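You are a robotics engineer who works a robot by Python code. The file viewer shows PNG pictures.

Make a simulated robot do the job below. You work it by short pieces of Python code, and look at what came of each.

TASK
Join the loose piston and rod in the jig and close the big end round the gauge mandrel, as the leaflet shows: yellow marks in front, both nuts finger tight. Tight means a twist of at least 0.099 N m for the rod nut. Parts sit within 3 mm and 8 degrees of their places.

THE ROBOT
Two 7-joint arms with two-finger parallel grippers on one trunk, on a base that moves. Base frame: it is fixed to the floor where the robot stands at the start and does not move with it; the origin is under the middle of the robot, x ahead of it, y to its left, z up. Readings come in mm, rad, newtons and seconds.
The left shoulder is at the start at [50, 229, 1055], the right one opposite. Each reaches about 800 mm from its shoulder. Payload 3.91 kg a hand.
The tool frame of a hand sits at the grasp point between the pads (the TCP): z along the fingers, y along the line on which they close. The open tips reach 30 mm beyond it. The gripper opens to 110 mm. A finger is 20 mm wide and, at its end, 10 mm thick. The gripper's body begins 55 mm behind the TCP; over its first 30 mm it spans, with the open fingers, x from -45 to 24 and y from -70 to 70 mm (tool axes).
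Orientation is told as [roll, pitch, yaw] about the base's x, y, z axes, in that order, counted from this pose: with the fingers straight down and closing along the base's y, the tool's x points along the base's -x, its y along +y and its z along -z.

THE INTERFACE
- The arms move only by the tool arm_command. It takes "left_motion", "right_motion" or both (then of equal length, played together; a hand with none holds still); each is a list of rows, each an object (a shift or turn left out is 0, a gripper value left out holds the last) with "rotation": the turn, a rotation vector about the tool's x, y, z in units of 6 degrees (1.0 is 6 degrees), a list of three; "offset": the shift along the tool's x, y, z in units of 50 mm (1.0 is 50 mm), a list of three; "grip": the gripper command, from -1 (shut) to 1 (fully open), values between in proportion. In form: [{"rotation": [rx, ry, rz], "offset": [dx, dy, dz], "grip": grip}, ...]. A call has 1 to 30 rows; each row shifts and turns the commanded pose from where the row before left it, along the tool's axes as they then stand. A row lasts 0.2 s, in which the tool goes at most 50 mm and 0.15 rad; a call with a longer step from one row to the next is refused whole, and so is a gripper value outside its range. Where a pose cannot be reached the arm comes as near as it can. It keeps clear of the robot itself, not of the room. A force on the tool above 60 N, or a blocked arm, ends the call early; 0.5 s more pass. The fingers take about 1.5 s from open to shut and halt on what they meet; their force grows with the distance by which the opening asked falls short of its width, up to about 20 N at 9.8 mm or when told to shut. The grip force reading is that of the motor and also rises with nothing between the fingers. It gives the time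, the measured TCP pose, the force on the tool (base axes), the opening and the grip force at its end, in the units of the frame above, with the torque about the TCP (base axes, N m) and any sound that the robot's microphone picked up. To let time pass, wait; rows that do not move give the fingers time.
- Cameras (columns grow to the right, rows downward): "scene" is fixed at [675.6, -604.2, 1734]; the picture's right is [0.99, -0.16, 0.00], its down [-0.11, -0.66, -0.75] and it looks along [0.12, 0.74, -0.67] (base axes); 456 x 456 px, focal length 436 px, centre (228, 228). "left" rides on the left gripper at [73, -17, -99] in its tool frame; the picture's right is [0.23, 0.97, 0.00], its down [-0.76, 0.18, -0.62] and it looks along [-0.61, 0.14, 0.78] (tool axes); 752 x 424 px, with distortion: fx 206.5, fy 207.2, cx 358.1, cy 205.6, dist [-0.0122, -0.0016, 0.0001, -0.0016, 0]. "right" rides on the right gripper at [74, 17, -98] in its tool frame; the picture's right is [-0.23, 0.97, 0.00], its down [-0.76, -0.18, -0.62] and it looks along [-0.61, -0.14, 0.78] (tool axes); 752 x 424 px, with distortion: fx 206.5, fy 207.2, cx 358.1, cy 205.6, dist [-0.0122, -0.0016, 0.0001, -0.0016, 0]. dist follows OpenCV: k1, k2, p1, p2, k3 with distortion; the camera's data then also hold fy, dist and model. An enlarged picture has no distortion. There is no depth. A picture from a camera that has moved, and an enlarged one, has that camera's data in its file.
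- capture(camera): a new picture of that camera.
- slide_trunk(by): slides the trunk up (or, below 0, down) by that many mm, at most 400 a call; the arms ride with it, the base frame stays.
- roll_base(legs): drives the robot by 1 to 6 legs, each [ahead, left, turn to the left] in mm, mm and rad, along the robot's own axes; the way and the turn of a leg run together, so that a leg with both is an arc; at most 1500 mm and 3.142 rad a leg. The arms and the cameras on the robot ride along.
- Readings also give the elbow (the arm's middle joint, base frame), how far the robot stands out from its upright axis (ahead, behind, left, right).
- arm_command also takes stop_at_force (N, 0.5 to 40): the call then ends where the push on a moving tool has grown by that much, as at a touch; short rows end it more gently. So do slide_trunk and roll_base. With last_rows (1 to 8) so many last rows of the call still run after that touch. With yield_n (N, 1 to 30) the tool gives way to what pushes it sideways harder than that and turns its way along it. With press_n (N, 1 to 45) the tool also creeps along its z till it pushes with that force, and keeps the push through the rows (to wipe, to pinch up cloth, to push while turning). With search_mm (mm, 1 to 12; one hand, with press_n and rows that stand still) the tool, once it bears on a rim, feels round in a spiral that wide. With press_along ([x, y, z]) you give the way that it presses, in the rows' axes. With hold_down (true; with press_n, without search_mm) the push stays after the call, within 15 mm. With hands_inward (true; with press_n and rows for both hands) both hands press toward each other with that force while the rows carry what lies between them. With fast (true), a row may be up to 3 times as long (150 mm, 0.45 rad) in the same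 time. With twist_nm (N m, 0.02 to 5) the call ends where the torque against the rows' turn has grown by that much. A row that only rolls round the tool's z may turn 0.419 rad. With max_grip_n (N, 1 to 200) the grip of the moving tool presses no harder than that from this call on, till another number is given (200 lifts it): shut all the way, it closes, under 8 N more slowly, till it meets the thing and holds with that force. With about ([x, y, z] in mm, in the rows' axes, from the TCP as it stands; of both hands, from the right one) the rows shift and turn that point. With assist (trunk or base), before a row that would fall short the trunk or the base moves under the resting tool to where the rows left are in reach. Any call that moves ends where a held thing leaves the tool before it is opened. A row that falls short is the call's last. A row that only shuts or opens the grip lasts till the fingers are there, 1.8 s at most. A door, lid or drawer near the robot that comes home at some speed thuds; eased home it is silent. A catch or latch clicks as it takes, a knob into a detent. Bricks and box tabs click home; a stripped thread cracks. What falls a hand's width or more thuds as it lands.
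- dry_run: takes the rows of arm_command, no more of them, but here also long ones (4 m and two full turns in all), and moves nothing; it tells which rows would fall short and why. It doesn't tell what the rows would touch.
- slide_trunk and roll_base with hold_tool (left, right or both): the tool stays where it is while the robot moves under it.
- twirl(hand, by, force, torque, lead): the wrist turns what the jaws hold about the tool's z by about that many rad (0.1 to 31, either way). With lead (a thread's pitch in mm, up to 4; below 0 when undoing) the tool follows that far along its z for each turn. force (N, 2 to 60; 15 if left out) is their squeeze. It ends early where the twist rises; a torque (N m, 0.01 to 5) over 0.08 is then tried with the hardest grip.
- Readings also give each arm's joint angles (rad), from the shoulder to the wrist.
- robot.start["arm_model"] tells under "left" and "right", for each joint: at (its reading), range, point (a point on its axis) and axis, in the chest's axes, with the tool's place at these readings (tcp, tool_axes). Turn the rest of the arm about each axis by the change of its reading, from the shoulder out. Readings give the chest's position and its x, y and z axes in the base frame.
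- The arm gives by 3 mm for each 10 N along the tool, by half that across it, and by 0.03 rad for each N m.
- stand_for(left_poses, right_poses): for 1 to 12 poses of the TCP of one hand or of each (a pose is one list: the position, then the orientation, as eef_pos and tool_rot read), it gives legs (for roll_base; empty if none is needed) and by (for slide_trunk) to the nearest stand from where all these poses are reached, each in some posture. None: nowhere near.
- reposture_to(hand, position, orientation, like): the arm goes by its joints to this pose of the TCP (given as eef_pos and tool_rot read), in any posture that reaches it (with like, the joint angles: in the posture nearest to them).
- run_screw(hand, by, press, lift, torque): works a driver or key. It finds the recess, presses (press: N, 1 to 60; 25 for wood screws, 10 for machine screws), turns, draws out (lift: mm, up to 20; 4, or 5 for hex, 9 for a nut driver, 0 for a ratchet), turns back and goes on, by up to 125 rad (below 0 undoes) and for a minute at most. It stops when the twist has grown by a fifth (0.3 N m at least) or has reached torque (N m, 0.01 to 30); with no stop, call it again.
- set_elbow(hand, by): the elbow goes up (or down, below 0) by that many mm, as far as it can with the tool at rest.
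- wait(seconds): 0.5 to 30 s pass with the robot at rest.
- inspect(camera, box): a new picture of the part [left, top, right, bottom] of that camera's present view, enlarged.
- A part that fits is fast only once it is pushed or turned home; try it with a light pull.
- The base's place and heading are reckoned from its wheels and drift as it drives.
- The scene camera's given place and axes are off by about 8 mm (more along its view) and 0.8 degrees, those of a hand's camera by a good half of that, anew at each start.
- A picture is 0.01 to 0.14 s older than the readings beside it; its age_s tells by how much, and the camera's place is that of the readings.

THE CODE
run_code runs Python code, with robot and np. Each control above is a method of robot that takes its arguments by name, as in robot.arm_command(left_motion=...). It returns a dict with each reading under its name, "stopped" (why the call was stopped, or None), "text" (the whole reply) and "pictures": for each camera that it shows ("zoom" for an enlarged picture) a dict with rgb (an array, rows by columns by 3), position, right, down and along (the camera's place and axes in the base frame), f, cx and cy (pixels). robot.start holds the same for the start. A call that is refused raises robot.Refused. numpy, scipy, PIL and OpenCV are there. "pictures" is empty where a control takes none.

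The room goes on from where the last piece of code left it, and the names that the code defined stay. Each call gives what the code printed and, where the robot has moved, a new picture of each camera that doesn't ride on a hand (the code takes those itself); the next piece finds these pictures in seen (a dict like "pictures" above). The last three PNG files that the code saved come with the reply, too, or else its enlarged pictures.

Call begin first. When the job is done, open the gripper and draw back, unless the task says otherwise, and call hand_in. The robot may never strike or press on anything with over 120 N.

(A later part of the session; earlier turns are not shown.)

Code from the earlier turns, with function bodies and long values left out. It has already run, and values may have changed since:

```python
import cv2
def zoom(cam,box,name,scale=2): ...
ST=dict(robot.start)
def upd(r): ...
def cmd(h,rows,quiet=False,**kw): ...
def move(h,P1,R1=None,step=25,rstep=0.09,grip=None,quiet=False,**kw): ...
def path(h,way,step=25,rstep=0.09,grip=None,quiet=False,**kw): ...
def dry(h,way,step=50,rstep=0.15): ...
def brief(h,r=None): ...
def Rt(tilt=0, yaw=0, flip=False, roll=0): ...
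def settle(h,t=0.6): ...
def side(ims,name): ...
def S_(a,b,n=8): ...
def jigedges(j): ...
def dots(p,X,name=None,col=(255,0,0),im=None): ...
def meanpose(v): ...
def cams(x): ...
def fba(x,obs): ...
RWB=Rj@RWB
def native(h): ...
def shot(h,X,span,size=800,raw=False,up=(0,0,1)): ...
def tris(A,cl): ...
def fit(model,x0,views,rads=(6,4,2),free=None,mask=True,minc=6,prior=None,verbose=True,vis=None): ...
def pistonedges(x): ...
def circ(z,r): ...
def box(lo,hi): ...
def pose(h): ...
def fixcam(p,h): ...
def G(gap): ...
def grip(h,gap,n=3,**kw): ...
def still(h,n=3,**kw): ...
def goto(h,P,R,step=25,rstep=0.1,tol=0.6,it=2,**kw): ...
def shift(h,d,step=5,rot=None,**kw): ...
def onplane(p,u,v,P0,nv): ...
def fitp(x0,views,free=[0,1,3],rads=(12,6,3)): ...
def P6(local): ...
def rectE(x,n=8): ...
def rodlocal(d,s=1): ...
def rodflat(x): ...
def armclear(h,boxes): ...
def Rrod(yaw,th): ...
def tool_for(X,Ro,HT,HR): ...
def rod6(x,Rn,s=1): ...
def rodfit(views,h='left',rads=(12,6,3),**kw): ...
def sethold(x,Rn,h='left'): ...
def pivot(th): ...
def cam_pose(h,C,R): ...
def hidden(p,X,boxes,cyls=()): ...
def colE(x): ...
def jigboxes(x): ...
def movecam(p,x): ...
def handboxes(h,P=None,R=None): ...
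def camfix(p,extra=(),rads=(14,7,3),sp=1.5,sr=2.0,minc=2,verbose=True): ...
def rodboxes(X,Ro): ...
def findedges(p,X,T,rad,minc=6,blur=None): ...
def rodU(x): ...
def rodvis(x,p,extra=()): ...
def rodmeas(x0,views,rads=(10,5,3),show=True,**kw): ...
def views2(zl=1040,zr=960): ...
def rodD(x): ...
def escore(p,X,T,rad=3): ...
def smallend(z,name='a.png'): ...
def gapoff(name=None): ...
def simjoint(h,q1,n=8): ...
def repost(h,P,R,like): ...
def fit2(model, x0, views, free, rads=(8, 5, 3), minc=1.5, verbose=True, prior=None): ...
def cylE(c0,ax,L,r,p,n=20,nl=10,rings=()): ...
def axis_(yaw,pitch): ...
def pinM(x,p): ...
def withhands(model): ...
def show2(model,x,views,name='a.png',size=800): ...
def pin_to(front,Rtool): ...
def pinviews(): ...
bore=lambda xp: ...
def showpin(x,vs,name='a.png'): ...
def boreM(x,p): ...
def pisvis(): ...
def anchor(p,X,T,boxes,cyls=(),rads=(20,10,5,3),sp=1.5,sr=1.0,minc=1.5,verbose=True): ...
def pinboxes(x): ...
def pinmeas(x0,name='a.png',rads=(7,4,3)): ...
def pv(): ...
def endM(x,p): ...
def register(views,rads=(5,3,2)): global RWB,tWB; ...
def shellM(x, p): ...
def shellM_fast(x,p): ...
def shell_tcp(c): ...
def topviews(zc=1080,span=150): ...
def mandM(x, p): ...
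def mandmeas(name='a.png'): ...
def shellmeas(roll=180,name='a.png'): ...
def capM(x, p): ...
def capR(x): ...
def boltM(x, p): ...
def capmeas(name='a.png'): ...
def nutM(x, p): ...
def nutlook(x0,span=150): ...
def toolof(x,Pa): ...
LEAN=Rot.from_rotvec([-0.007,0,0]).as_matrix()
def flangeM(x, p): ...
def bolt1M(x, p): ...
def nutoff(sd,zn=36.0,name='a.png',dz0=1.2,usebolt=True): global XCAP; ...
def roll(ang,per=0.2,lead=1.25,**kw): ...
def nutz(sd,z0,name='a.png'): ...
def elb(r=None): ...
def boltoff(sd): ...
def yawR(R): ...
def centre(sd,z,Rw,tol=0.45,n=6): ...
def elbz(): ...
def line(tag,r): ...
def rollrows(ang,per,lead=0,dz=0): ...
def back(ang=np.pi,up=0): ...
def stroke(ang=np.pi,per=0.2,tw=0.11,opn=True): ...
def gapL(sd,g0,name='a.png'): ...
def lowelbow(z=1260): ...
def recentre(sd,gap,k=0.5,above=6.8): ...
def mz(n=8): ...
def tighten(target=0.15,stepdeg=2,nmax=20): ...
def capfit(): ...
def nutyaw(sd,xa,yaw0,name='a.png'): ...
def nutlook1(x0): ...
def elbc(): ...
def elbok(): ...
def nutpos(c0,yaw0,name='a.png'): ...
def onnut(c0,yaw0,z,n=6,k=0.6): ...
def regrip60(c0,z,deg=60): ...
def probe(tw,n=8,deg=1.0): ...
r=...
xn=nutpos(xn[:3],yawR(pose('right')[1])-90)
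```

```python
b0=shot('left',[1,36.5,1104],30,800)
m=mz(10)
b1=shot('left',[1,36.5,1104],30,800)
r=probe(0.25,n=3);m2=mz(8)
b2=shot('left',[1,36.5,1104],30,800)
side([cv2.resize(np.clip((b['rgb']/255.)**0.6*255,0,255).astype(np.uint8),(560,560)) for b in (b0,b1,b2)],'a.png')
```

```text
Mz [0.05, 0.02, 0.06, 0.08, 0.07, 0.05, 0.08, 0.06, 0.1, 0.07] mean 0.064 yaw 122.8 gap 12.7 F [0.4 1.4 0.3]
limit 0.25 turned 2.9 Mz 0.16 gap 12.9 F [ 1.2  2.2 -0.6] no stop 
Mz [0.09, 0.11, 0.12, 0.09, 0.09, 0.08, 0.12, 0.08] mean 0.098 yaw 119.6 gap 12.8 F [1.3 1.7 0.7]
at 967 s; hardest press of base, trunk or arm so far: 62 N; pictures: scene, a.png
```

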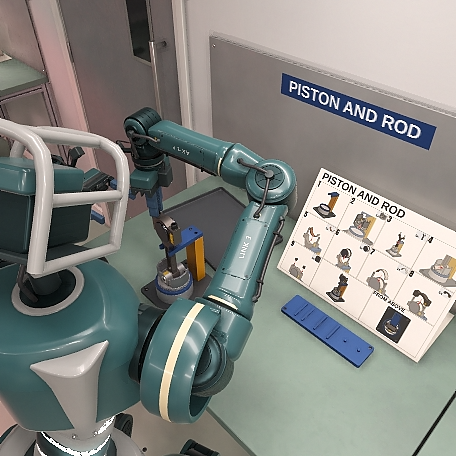

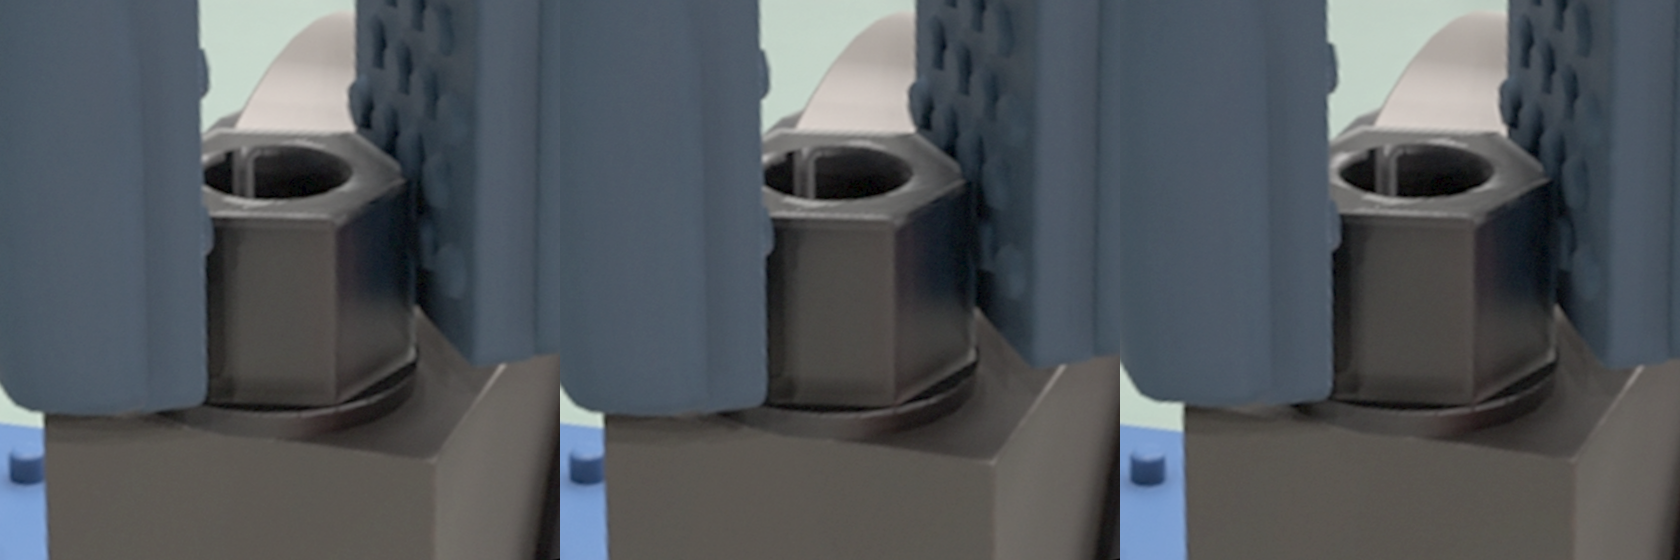

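```python
cmd('right',[{'grip':G(20)},{}],quiet=True);settle('right',0.5)
xL=nutpos([0.5,36.5,1110.3],41)
P,R=pose('right')
r=path('right',[(P+[0,0,22],R)],step=2,stop_at_force=4)
RR_=LEAN@Rt(0,83.6,True)
r=path('right',[([-0.8,-31.3,1153],RR_)],step=8,rstep=0.08,grip=G(22));elb(r);print(elbc())
r=goto('right',[-0.8,-31.3,1144],RR_,step=3,it=1)
xR=nutpos([-1.0,-31.4,1110.5],-6.4)
```

```text
nut top [   1.45   36.98 1110.3 ] flat normal 38.8 hand closing dir 29.7 in tool [-0.91  0.76 21.11] n 29
right P [   0.31   37.15 1154.24] z [-0.006, -0.012, -1.0] y [0.869, 0.495, -0.011] F [-0.5 -0.  -0.9] M [-0.008, 0.006, 0.0] gap 20.2 gf 0.0 t 970.4 
   | hardest press of base, trunk or arm so far: 62 N / stops so far: 1
right P [  -1.17  -31.63 1152.03] z [0.001, -0.005, -1.0] y [0.994, -0.112, 0.001] F [-0.4 -0.1  1.2] M [0.008, -0.006, -0.02] gap 21.9 gf 0.1 t 972.6 
   | hardest press of base, trunk or arm so far: 62 N / stops so far: 1
elbow [  54. -324. 1319.] j [2.133, 0.328, -1.627, 1.721, -1.026, 1.623, 0.358] ["right joints allow a turn about the tool's z of: [3.316, -3.491]"]
[ 303.3  -309.09  159.34]
right P [  -1.57  -30.68 1144.03] z [0.001, -0.007, -1.0] y [0.993, -0.117, 0.002] F [ 0.7  1.  -0.2] M [0.02, 0.011, 0.0] gap 21.9 gf 0.0 t 975.0 
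   | hardest press of base, trunk or arm so far: 62 N / stops so far: 1
nut top [  -1.39  -31.52 1110.5 ] flat normal -0.8 hand closing dir -6.7 in tool [-0.59  0.2  33.54] n 33
at 975 s; hardest press of base, trunk or arm so far: 62 N; pictures: scene, a.png
```

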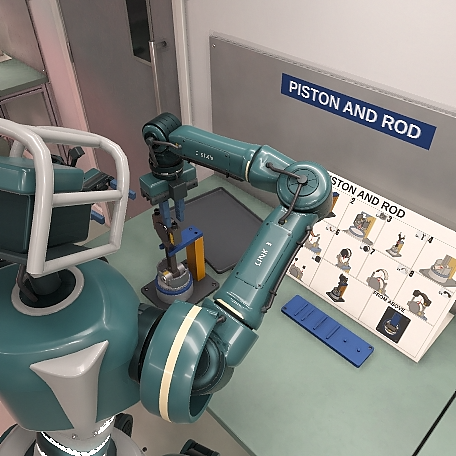

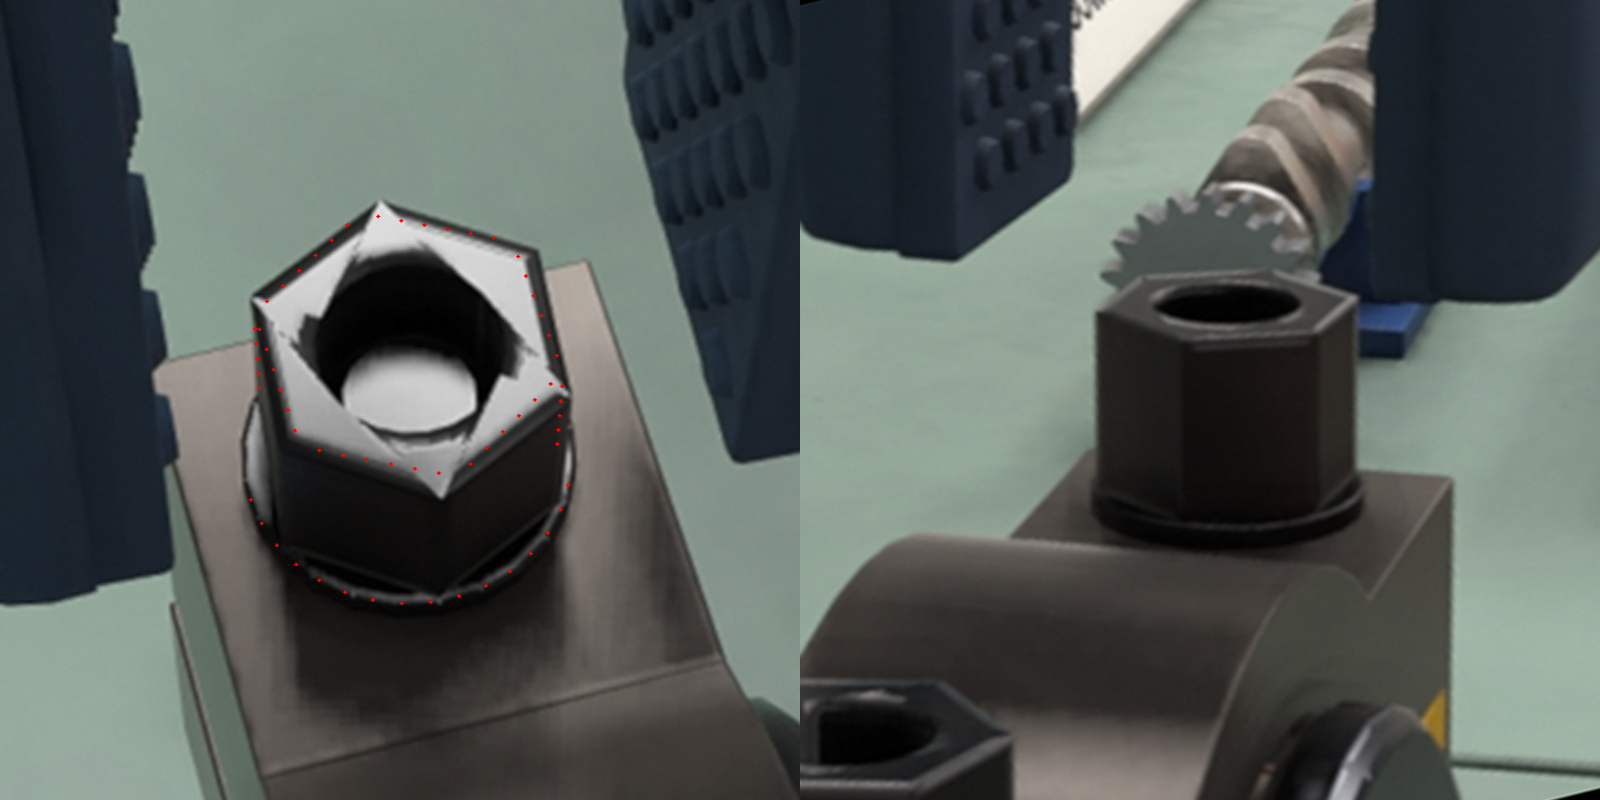

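```python
RR_=LEAN@Rt(0,81.5,True)
P,R=pose('right')
r=path('right',[([-1.3,-31.2,1131.6],RR_)],step=1.0,stop_at_force=3);settle('right',0.5)
xR=nutpos([-1.3,-31.4,1110.5],-8.5,'b.png')
P,R=pose('right');t=R.T@(xR[:3]-P)
if max(abs(t[0]),abs(t[1]))>0.7:
    move('right',P+0.6*(R@np.array([t[0],t[1],0]))+[0,0,0.6*(1131.6-P[2])],RR_,step=0.7,quiet=True,stop_at_force=3);settle('right',0.5)
    xR=nutpos([-1.3,-31.4,1110.5],-8.5,'b.png')
r=cmd('right',[{'grip':-1.0},{},{}]);mz(4)
bs=[shot('left',[-1,-31.4,1104],30,800)]
for tw in (0.10,0.12,0.14,0.16,0.18):
    r=probe(tw)
    if not r['stopped']: break
bs.append(shot('left',[-1,-31.4,1104],30,800))
def gam(b,s=560): return cv2.resize(np.clip((b['rgb']/255.)**0.6*255,0,255).astype(np.uint8),(s,s))
side([gam(b) for b in bs]+[gam(shot('right',[-1.3,-31.4,1105],36,800))],'a.png')
```

```text
right P [  -1.6   -31.16 1131.75] z [0.001, -0.006, -1.0] y [0.99, -0.144, 0.002] F [-0.2 -1.2  0.4] M [-0.008, 0.006, 0.02] gap 21.9 gf 0.0 t 977.8 
   | hardest press of base, trunk or arm so far: 62 N / stops so far: 1
nut top [  -1.22  -31.83 1110.5 ] flat normal -7.3 hand closing dir -8.3 in tool [-0.49  0.48 21.31] n 33
right P [  -1.54  -31.34 1130.59] z [0.001, -0.007, -1.0] y [0.99, -0.143, 0.002] F [-0.6  0.7 -0.5] M [-0.025, -0.019, 0.01] gap 12.3 gf 20.1 t 979.5 
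   | hardest press of base, trunk or arm so far: 62 N / stops so far: 1
Mz [0.02, 0.01, -0.03, 0.01] mean 0.003 yaw 81.7 gap 12.3 F [-0.3  1.1 -0.7]
limit 0.1 turned 0.6 Mz -0.02 gap 12.3 F [ 0.8  0.1 -0.2] stopped in row 3 (right hand): the torque grew by the amount 
limit 0.12 turned 0.5 Mz 0.02 gap 12.3 F [-1.1 -0.5 -0.7] stopped in row 3 (right hand): the torque grew by the amount 
limit 0.14 turned 0.6 Mz 0.0 gap 12.3 F [-0.5  0.6 -0.9] stopped in row 3 (right hand): the torque grew by the amount 
limit 0.16 turned 0.7 Mz -0.02 gap 12.3 F [0.2 0.3 0.6] stopped in row 3 (right hand): the torque grew by the amount 
limit 0.18 turned 0.5 Mz 0.0 gap 12.3 F [-0.1  0.1 -0.1] stopped in row 3 (right hand): the torque grew by the amount
at 986 s; hardest press of base, trunk or arm so far: 62 N; pictures: scene, b.png, a.png
```

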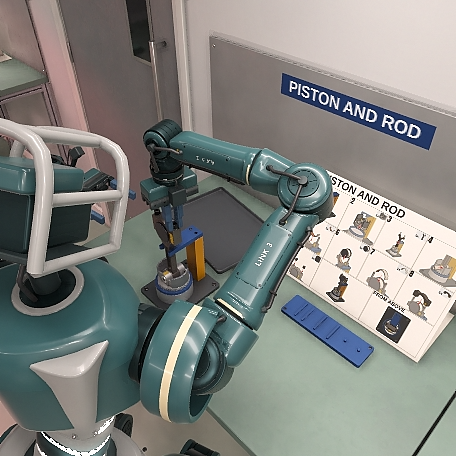

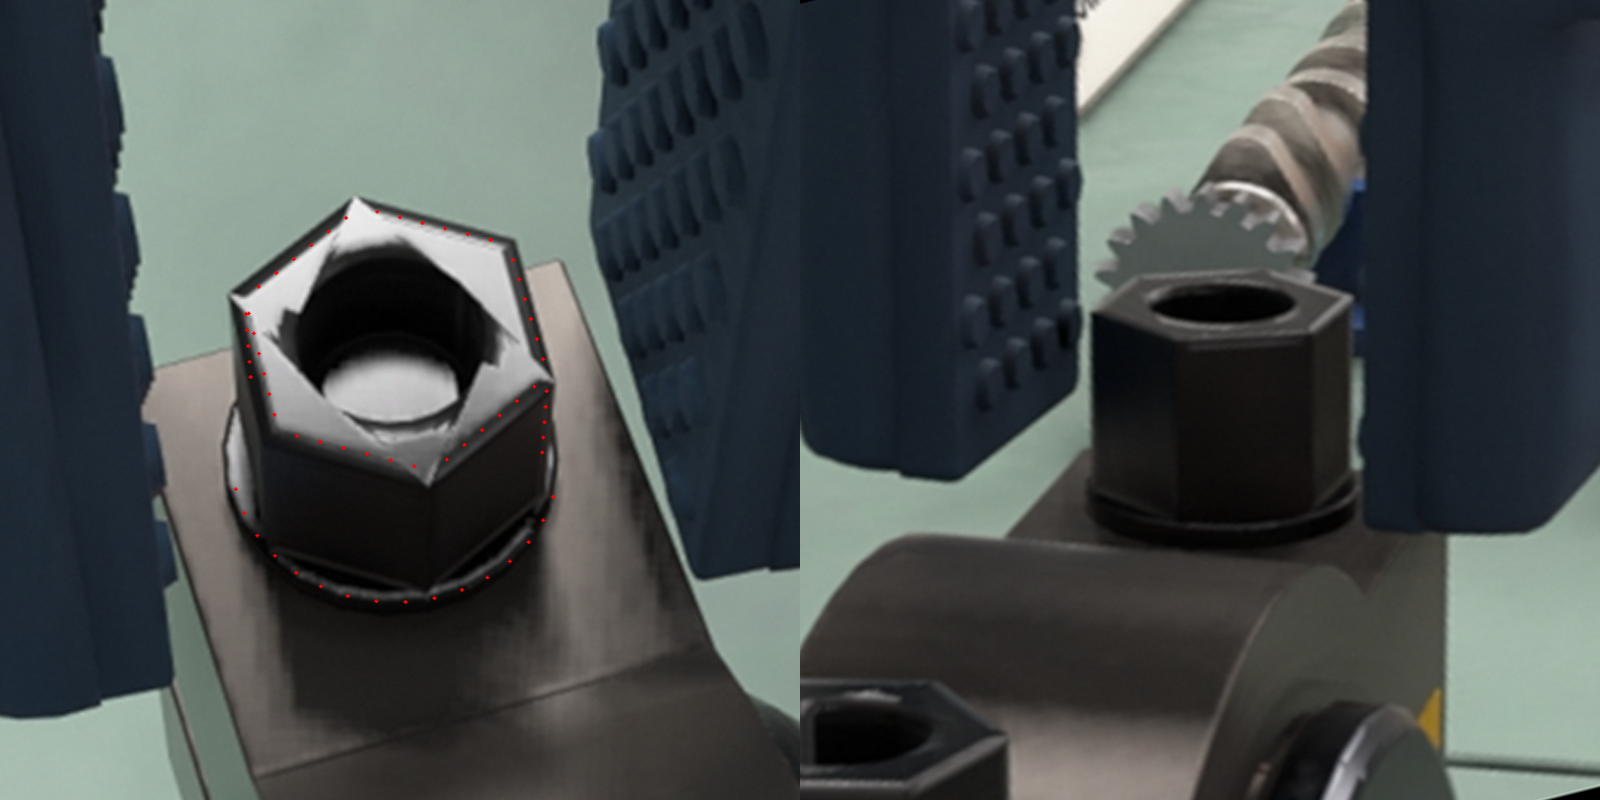

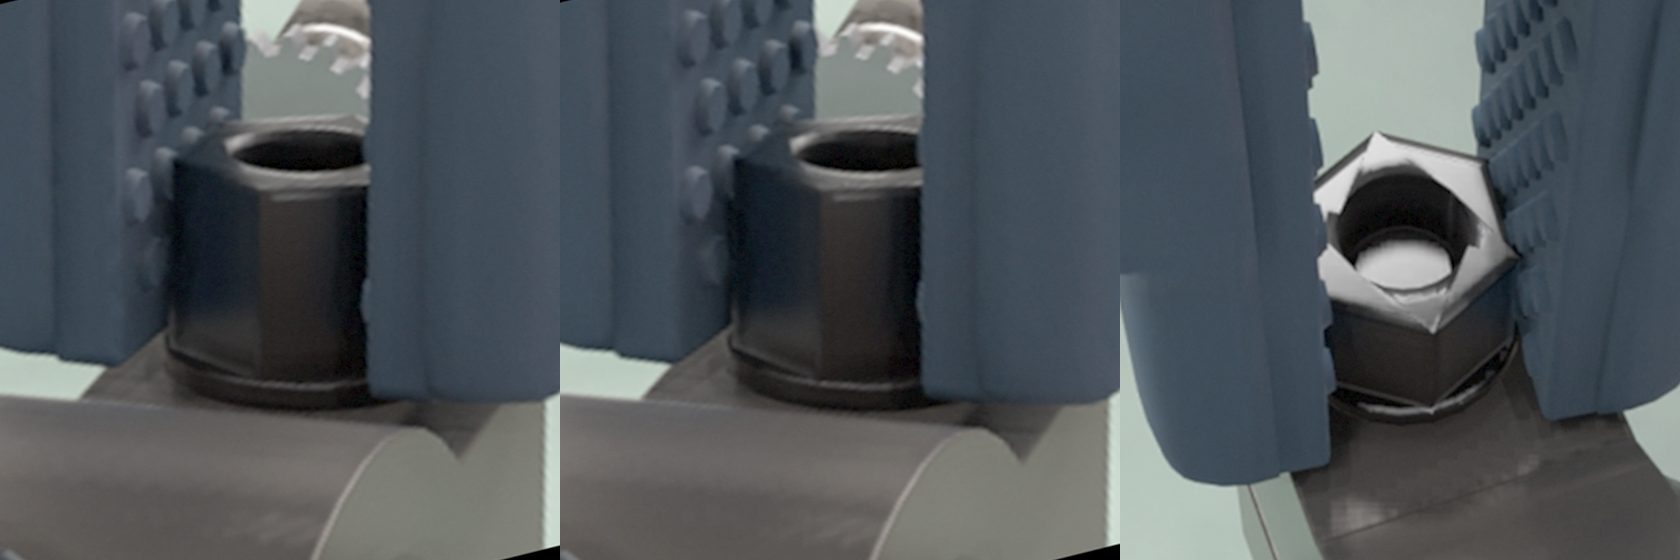

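```python
def steps(n,g0,deg=2):
    for i in range(n):
        r=upd(robot.arm_command(right_motion=[{'rotation':[0,0,deg/6]}]));m0=ST['right_moment'][2]
        ex=[l for l in r['text'].split('\n') if 'leant' in l or 'sound' in l.lower() or 'crack' in l]
        print('end Mz',m0,end='  ');mz(2)
        if ex: print(ex)
        if r['stopped'] or ex or ST['right_finger_gap']>g0+0.45: return False
    return True
bs=[shot('left',[-1,-31.4,1104],30,800)]
fol=steps(6,12.3)
bs.append(shot('left',[-1,-31.4,1104],30,800))
side([gam(b) for b in bs]+[gam(shot('right',[-1.3,-31.4,1105],36,800))],'a.png');print(fol)
```

```text
end Mz 0.23  Mz [0.1, 0.08] mean 0.09 yaw 76.7 gap 12.4 F [-0.4  0.4 -0.2]
end Mz 0.19  Mz [0.1, 0.06] mean 0.08 yaw 74.8 gap 12.8 F [ 0.6 -0.3 -0.6]
False
at 989 s; hardest press of base, trunk or arm so far: 62 N; pictures: scene, a.png
```

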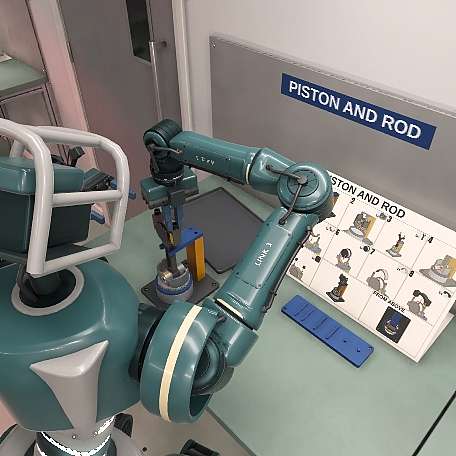

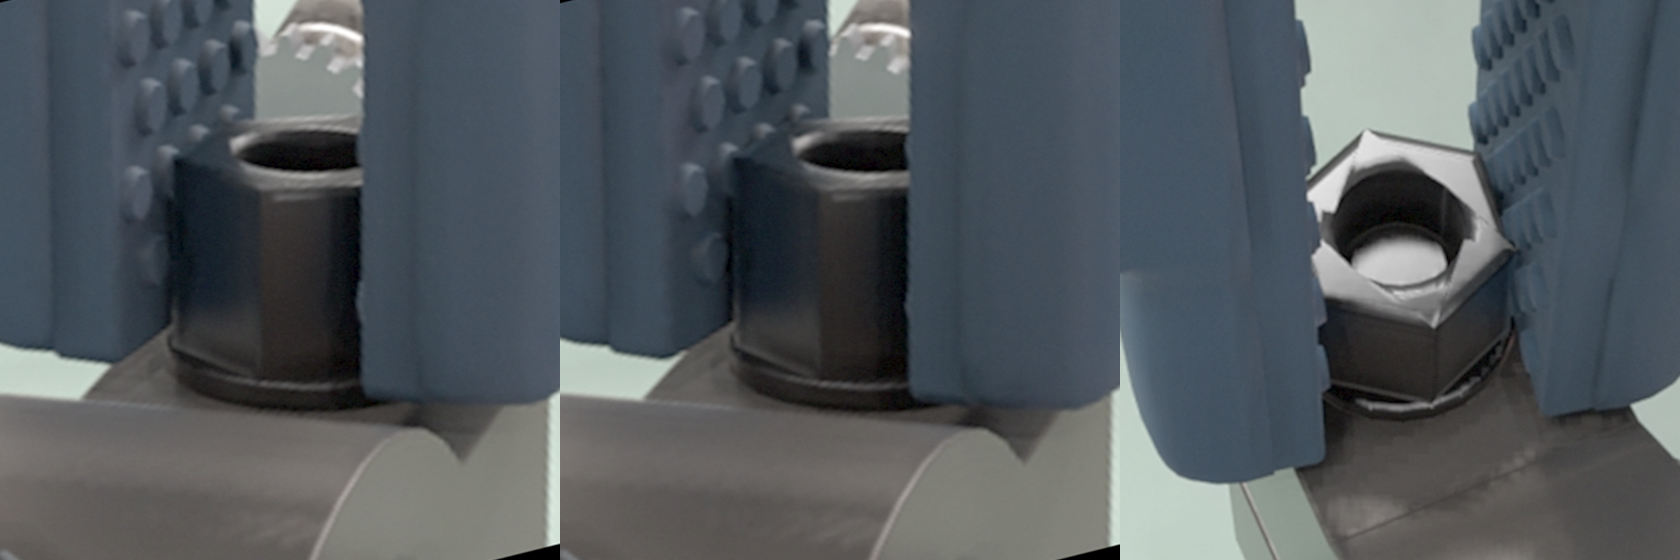

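```python
r=cmd('right',[{'grip':G(22)},{}],quiet=True);settle('right',0.5)
P,R=pose('right')
r=path('right',[(P+[0,0,25],R)],step=2,stop_at_force=4)
r=path('right',[([-5,-20,1185],Rt(0,130,True)),([-30,0,1190],Rt(0,180,True))],step=10,rstep=0.1,grip=G(80));elb(r);print(elbc())
settle('right',0.6)
a=shot('right',[0,0,1075],130,800);a2=shot('right',[0,0,930],130,800)
b=shot('left',[0,10,1080],110,800);b2=shot('left',[0,0,925],150,800)
side([gam(a,800),gam(b,800)],'a.png');side([gam(a2,800),gam(b2,800)],'b.png')
```

```text
right P [  -2.5   -30.84 1155.12] z [-0.005, -0.008, -1.0] y [0.965, -0.261, -0.003] F [ 0.1 -1.1  0.3] M [-0.014, -0.003, 0.02] gap 21.5 gf 0.0 t 993.2 
   | hardest press of base, trunk or arm so far: 62 N / stops so far: 1
right P [ -28.94   -0.6  1190.84] z [0.005, 0.003, -1.0] y [0.006, 1.0, 0.003] F [-0.3 -0.3 -0.4] M [0.014, 0.003, -0.02] gap 79.6 gf 0.0 t 997.3 
   | hardest press of base, trunk or arm so far: 62 N / stops so far: 1
elbow [  55. -279. 1310.] j [2.077, 0.194, -1.436, 1.592, -1.065, 1.772, -1.225] ["right joints allow a turn about the tool's z of: [5.061, -1.745]"]
[ 321.71 -268.84  150.81]
at 998 s; hardest press of base, trunk or arm so far: 62 N; pictures: scene, a.png, b.png
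```

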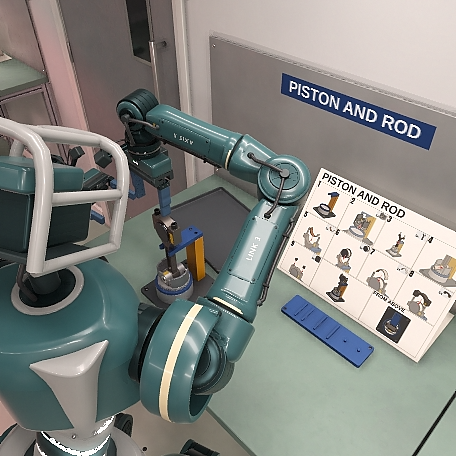

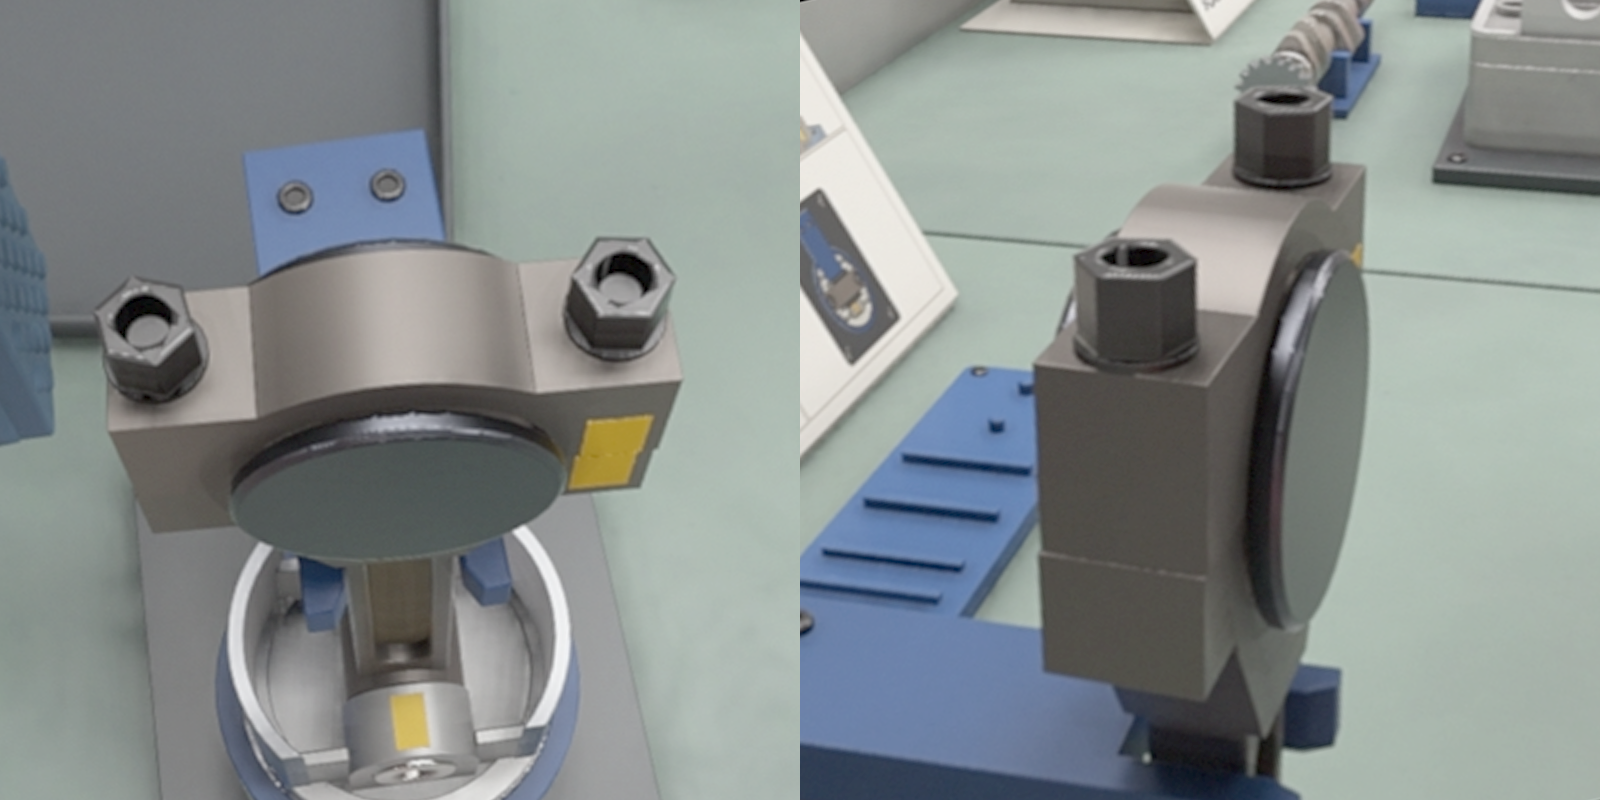

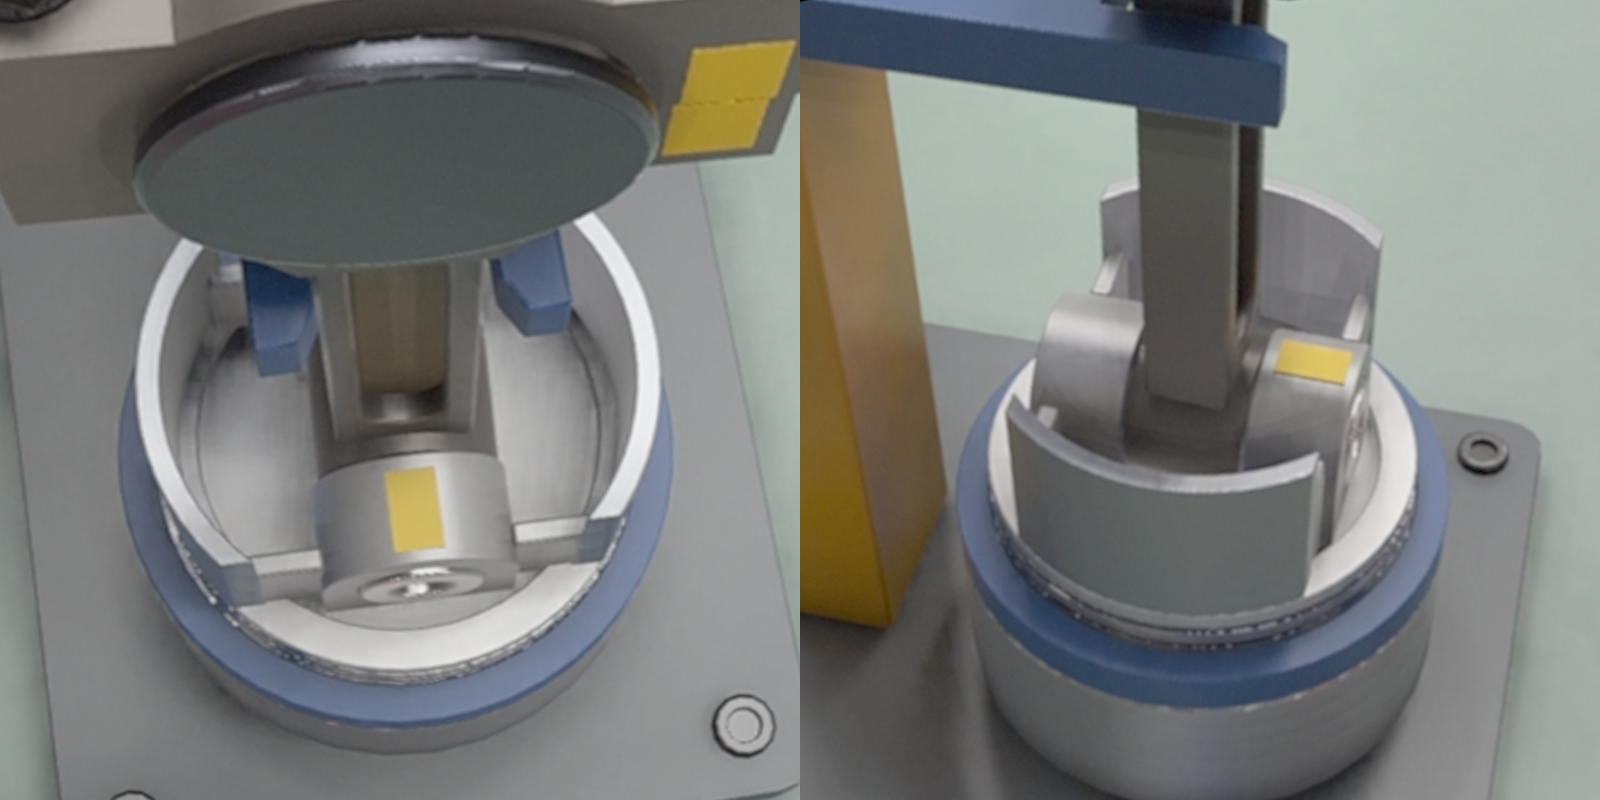

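```python
pz=shot('left',[-25,0,922],50,800);pr=shot('right',[-25,0,922],50,800)
side([gam(pr,800),gam(pz,800)],'b.png')
way=[([-30,-60,1200],Rt(0,170,True)),([-10,-230,1180],Rt(0,140,True))]
rr=dry('right',way)
if 'every row' in rr['text']:
    r=path('right',way,step=20,grip=1.0);elb(r);print(elbc())
PL,RL=pose('left')
wl=[(PL-RL[:,2]*70+[0,0,15],RL)]
rr=dry('left',wl)
if 'every row' in rr['text']:
    r=path('left',wl,step=12,grip=1.0)
settle('right',1.0);brief('right');brief('left')
a=shot('right',[0,0,980],330,800);b=shot('left',[0,0,980],330,800)
side([gam(a,800),gam(b,800)],'a.png')
zoom('scene',[130,160,456,400],'c.png')
```

```text
every row is in reach
right P [ -10.02 -230.   1179.78] z [-0.004, -0.003, -1.0] y [0.636, 0.772, -0.005] F [0.5 0.  0.1] M [-0.016, 0.011, 0.0] gap 109.6 gf 0.0 t 1000.8 
   | hardest press of base, trunk or arm so far: 62 N / stops so far: 1
elbow [  29. -511. 1277.] j [2.206, 0.958, -1.461, 2.183, -0.883, 1.848, -0.681] ["right joints allow a turn about the tool's z of: [4.014, -2.443]"]
[ 202.26 -469.21  117.34]
every row is in reach
left P [ -70.13  219.1  1124.6 ] z [0.248, -0.953, -0.173] y [-0.968, -0.253, 0.006] F [-0.4 -0.4 -0.1] M [-0.025, -0.019, -0.01] gap 109.7 gf 0.0 t 1002.6 
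   | hardest press of base, trunk or arm so far: 62 N / stops so far: 1
right P [  -9.93 -229.89 1179.66] z [-0.005, -0.007, -1.0] y [0.636, 0.772, -0.008] F [-0.3  0.3 -0.2] M [-0.011, -0.016, 0.03] gap 109.6 gf 0.1 t 1003.6 
left P [ -70.03  218.95 1124.64] z [0.249, -0.953, -0.174] y [-0.967, -0.254, 0.006] F [ 0.4 -0.3 -0.3] M [-0.025, -0.019, 0.01] gap 109.7 gf 0.2 t 1003.6
at 1004 s; hardest press of base, trunk or arm so far: 62 N; pictures: scene, b.png, a.png, c.png
```

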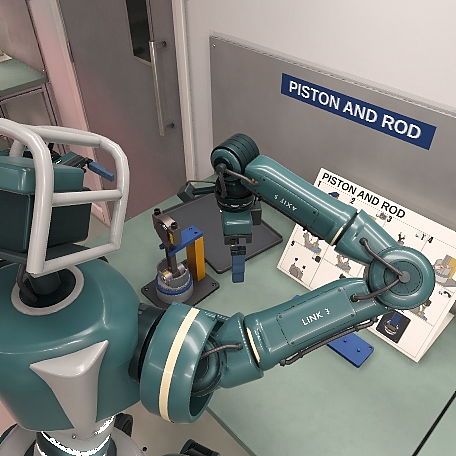

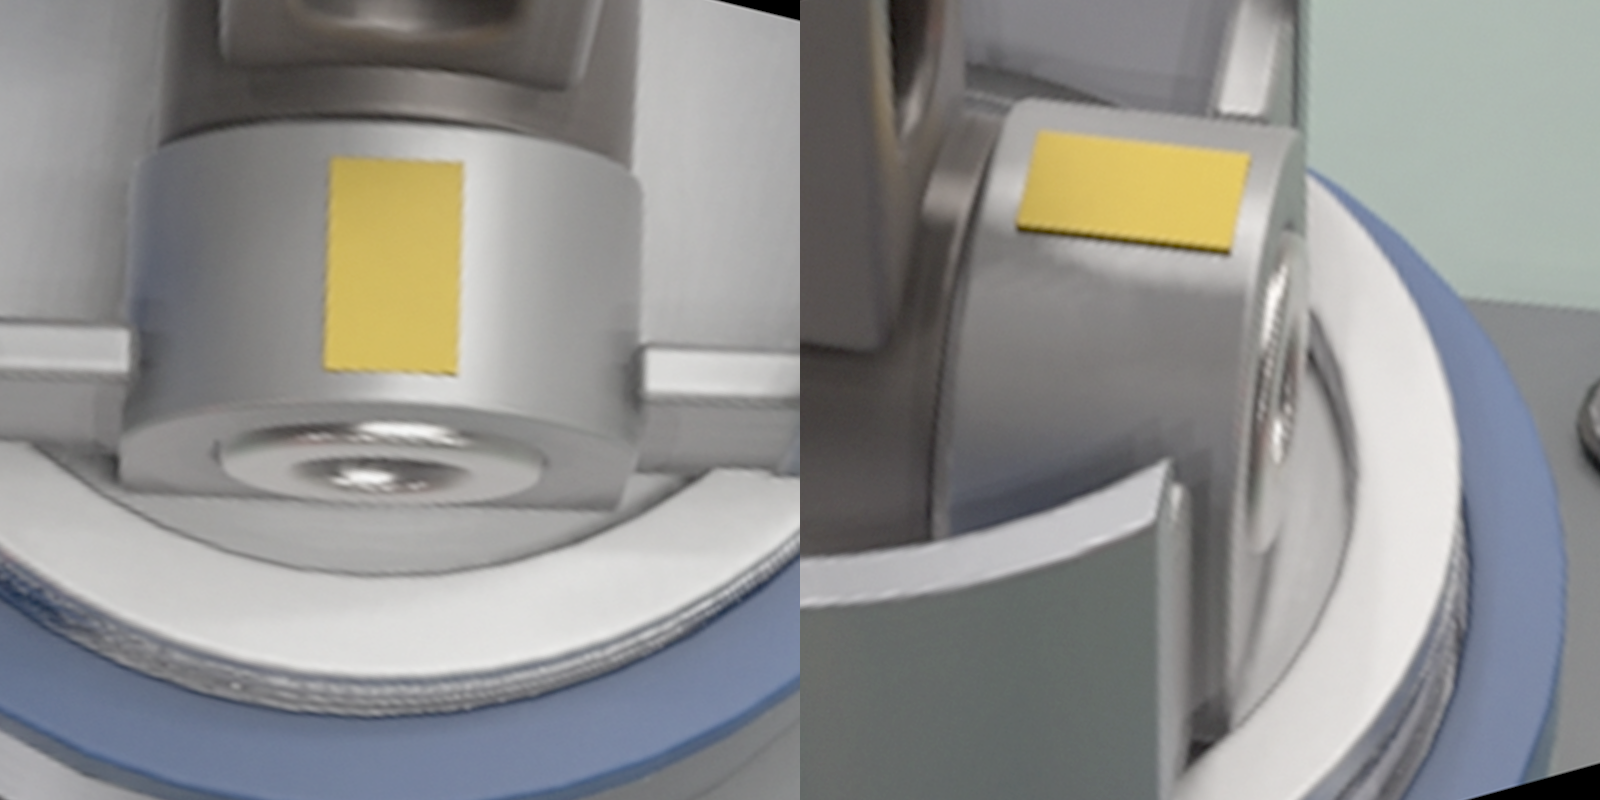

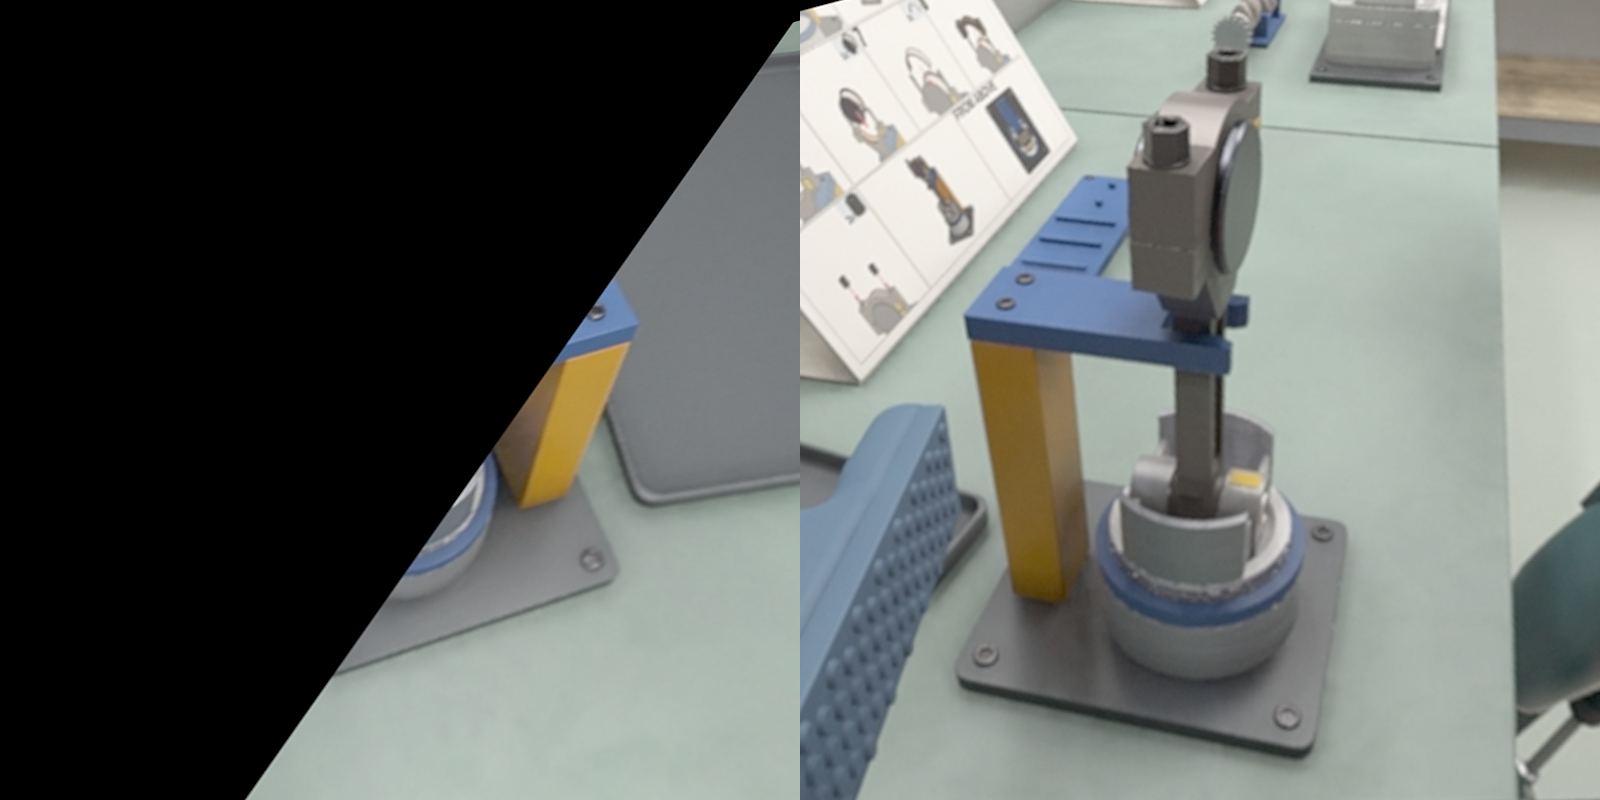

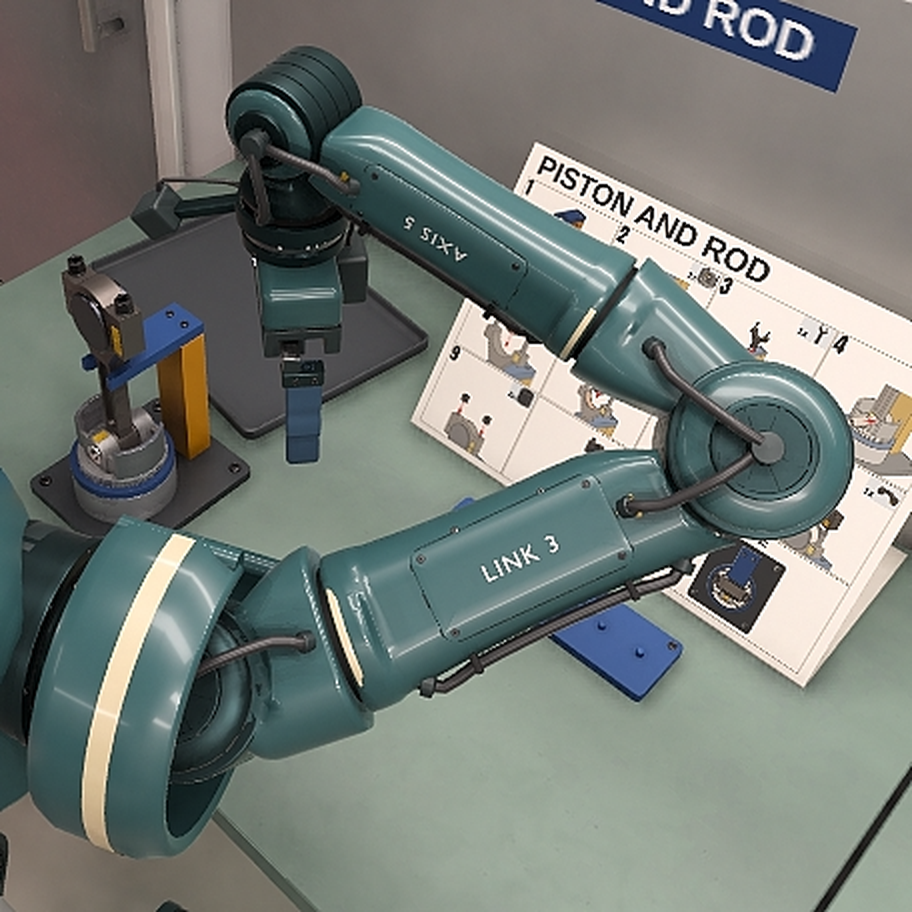

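Request:
hand_in()

```text
Handed in.
```

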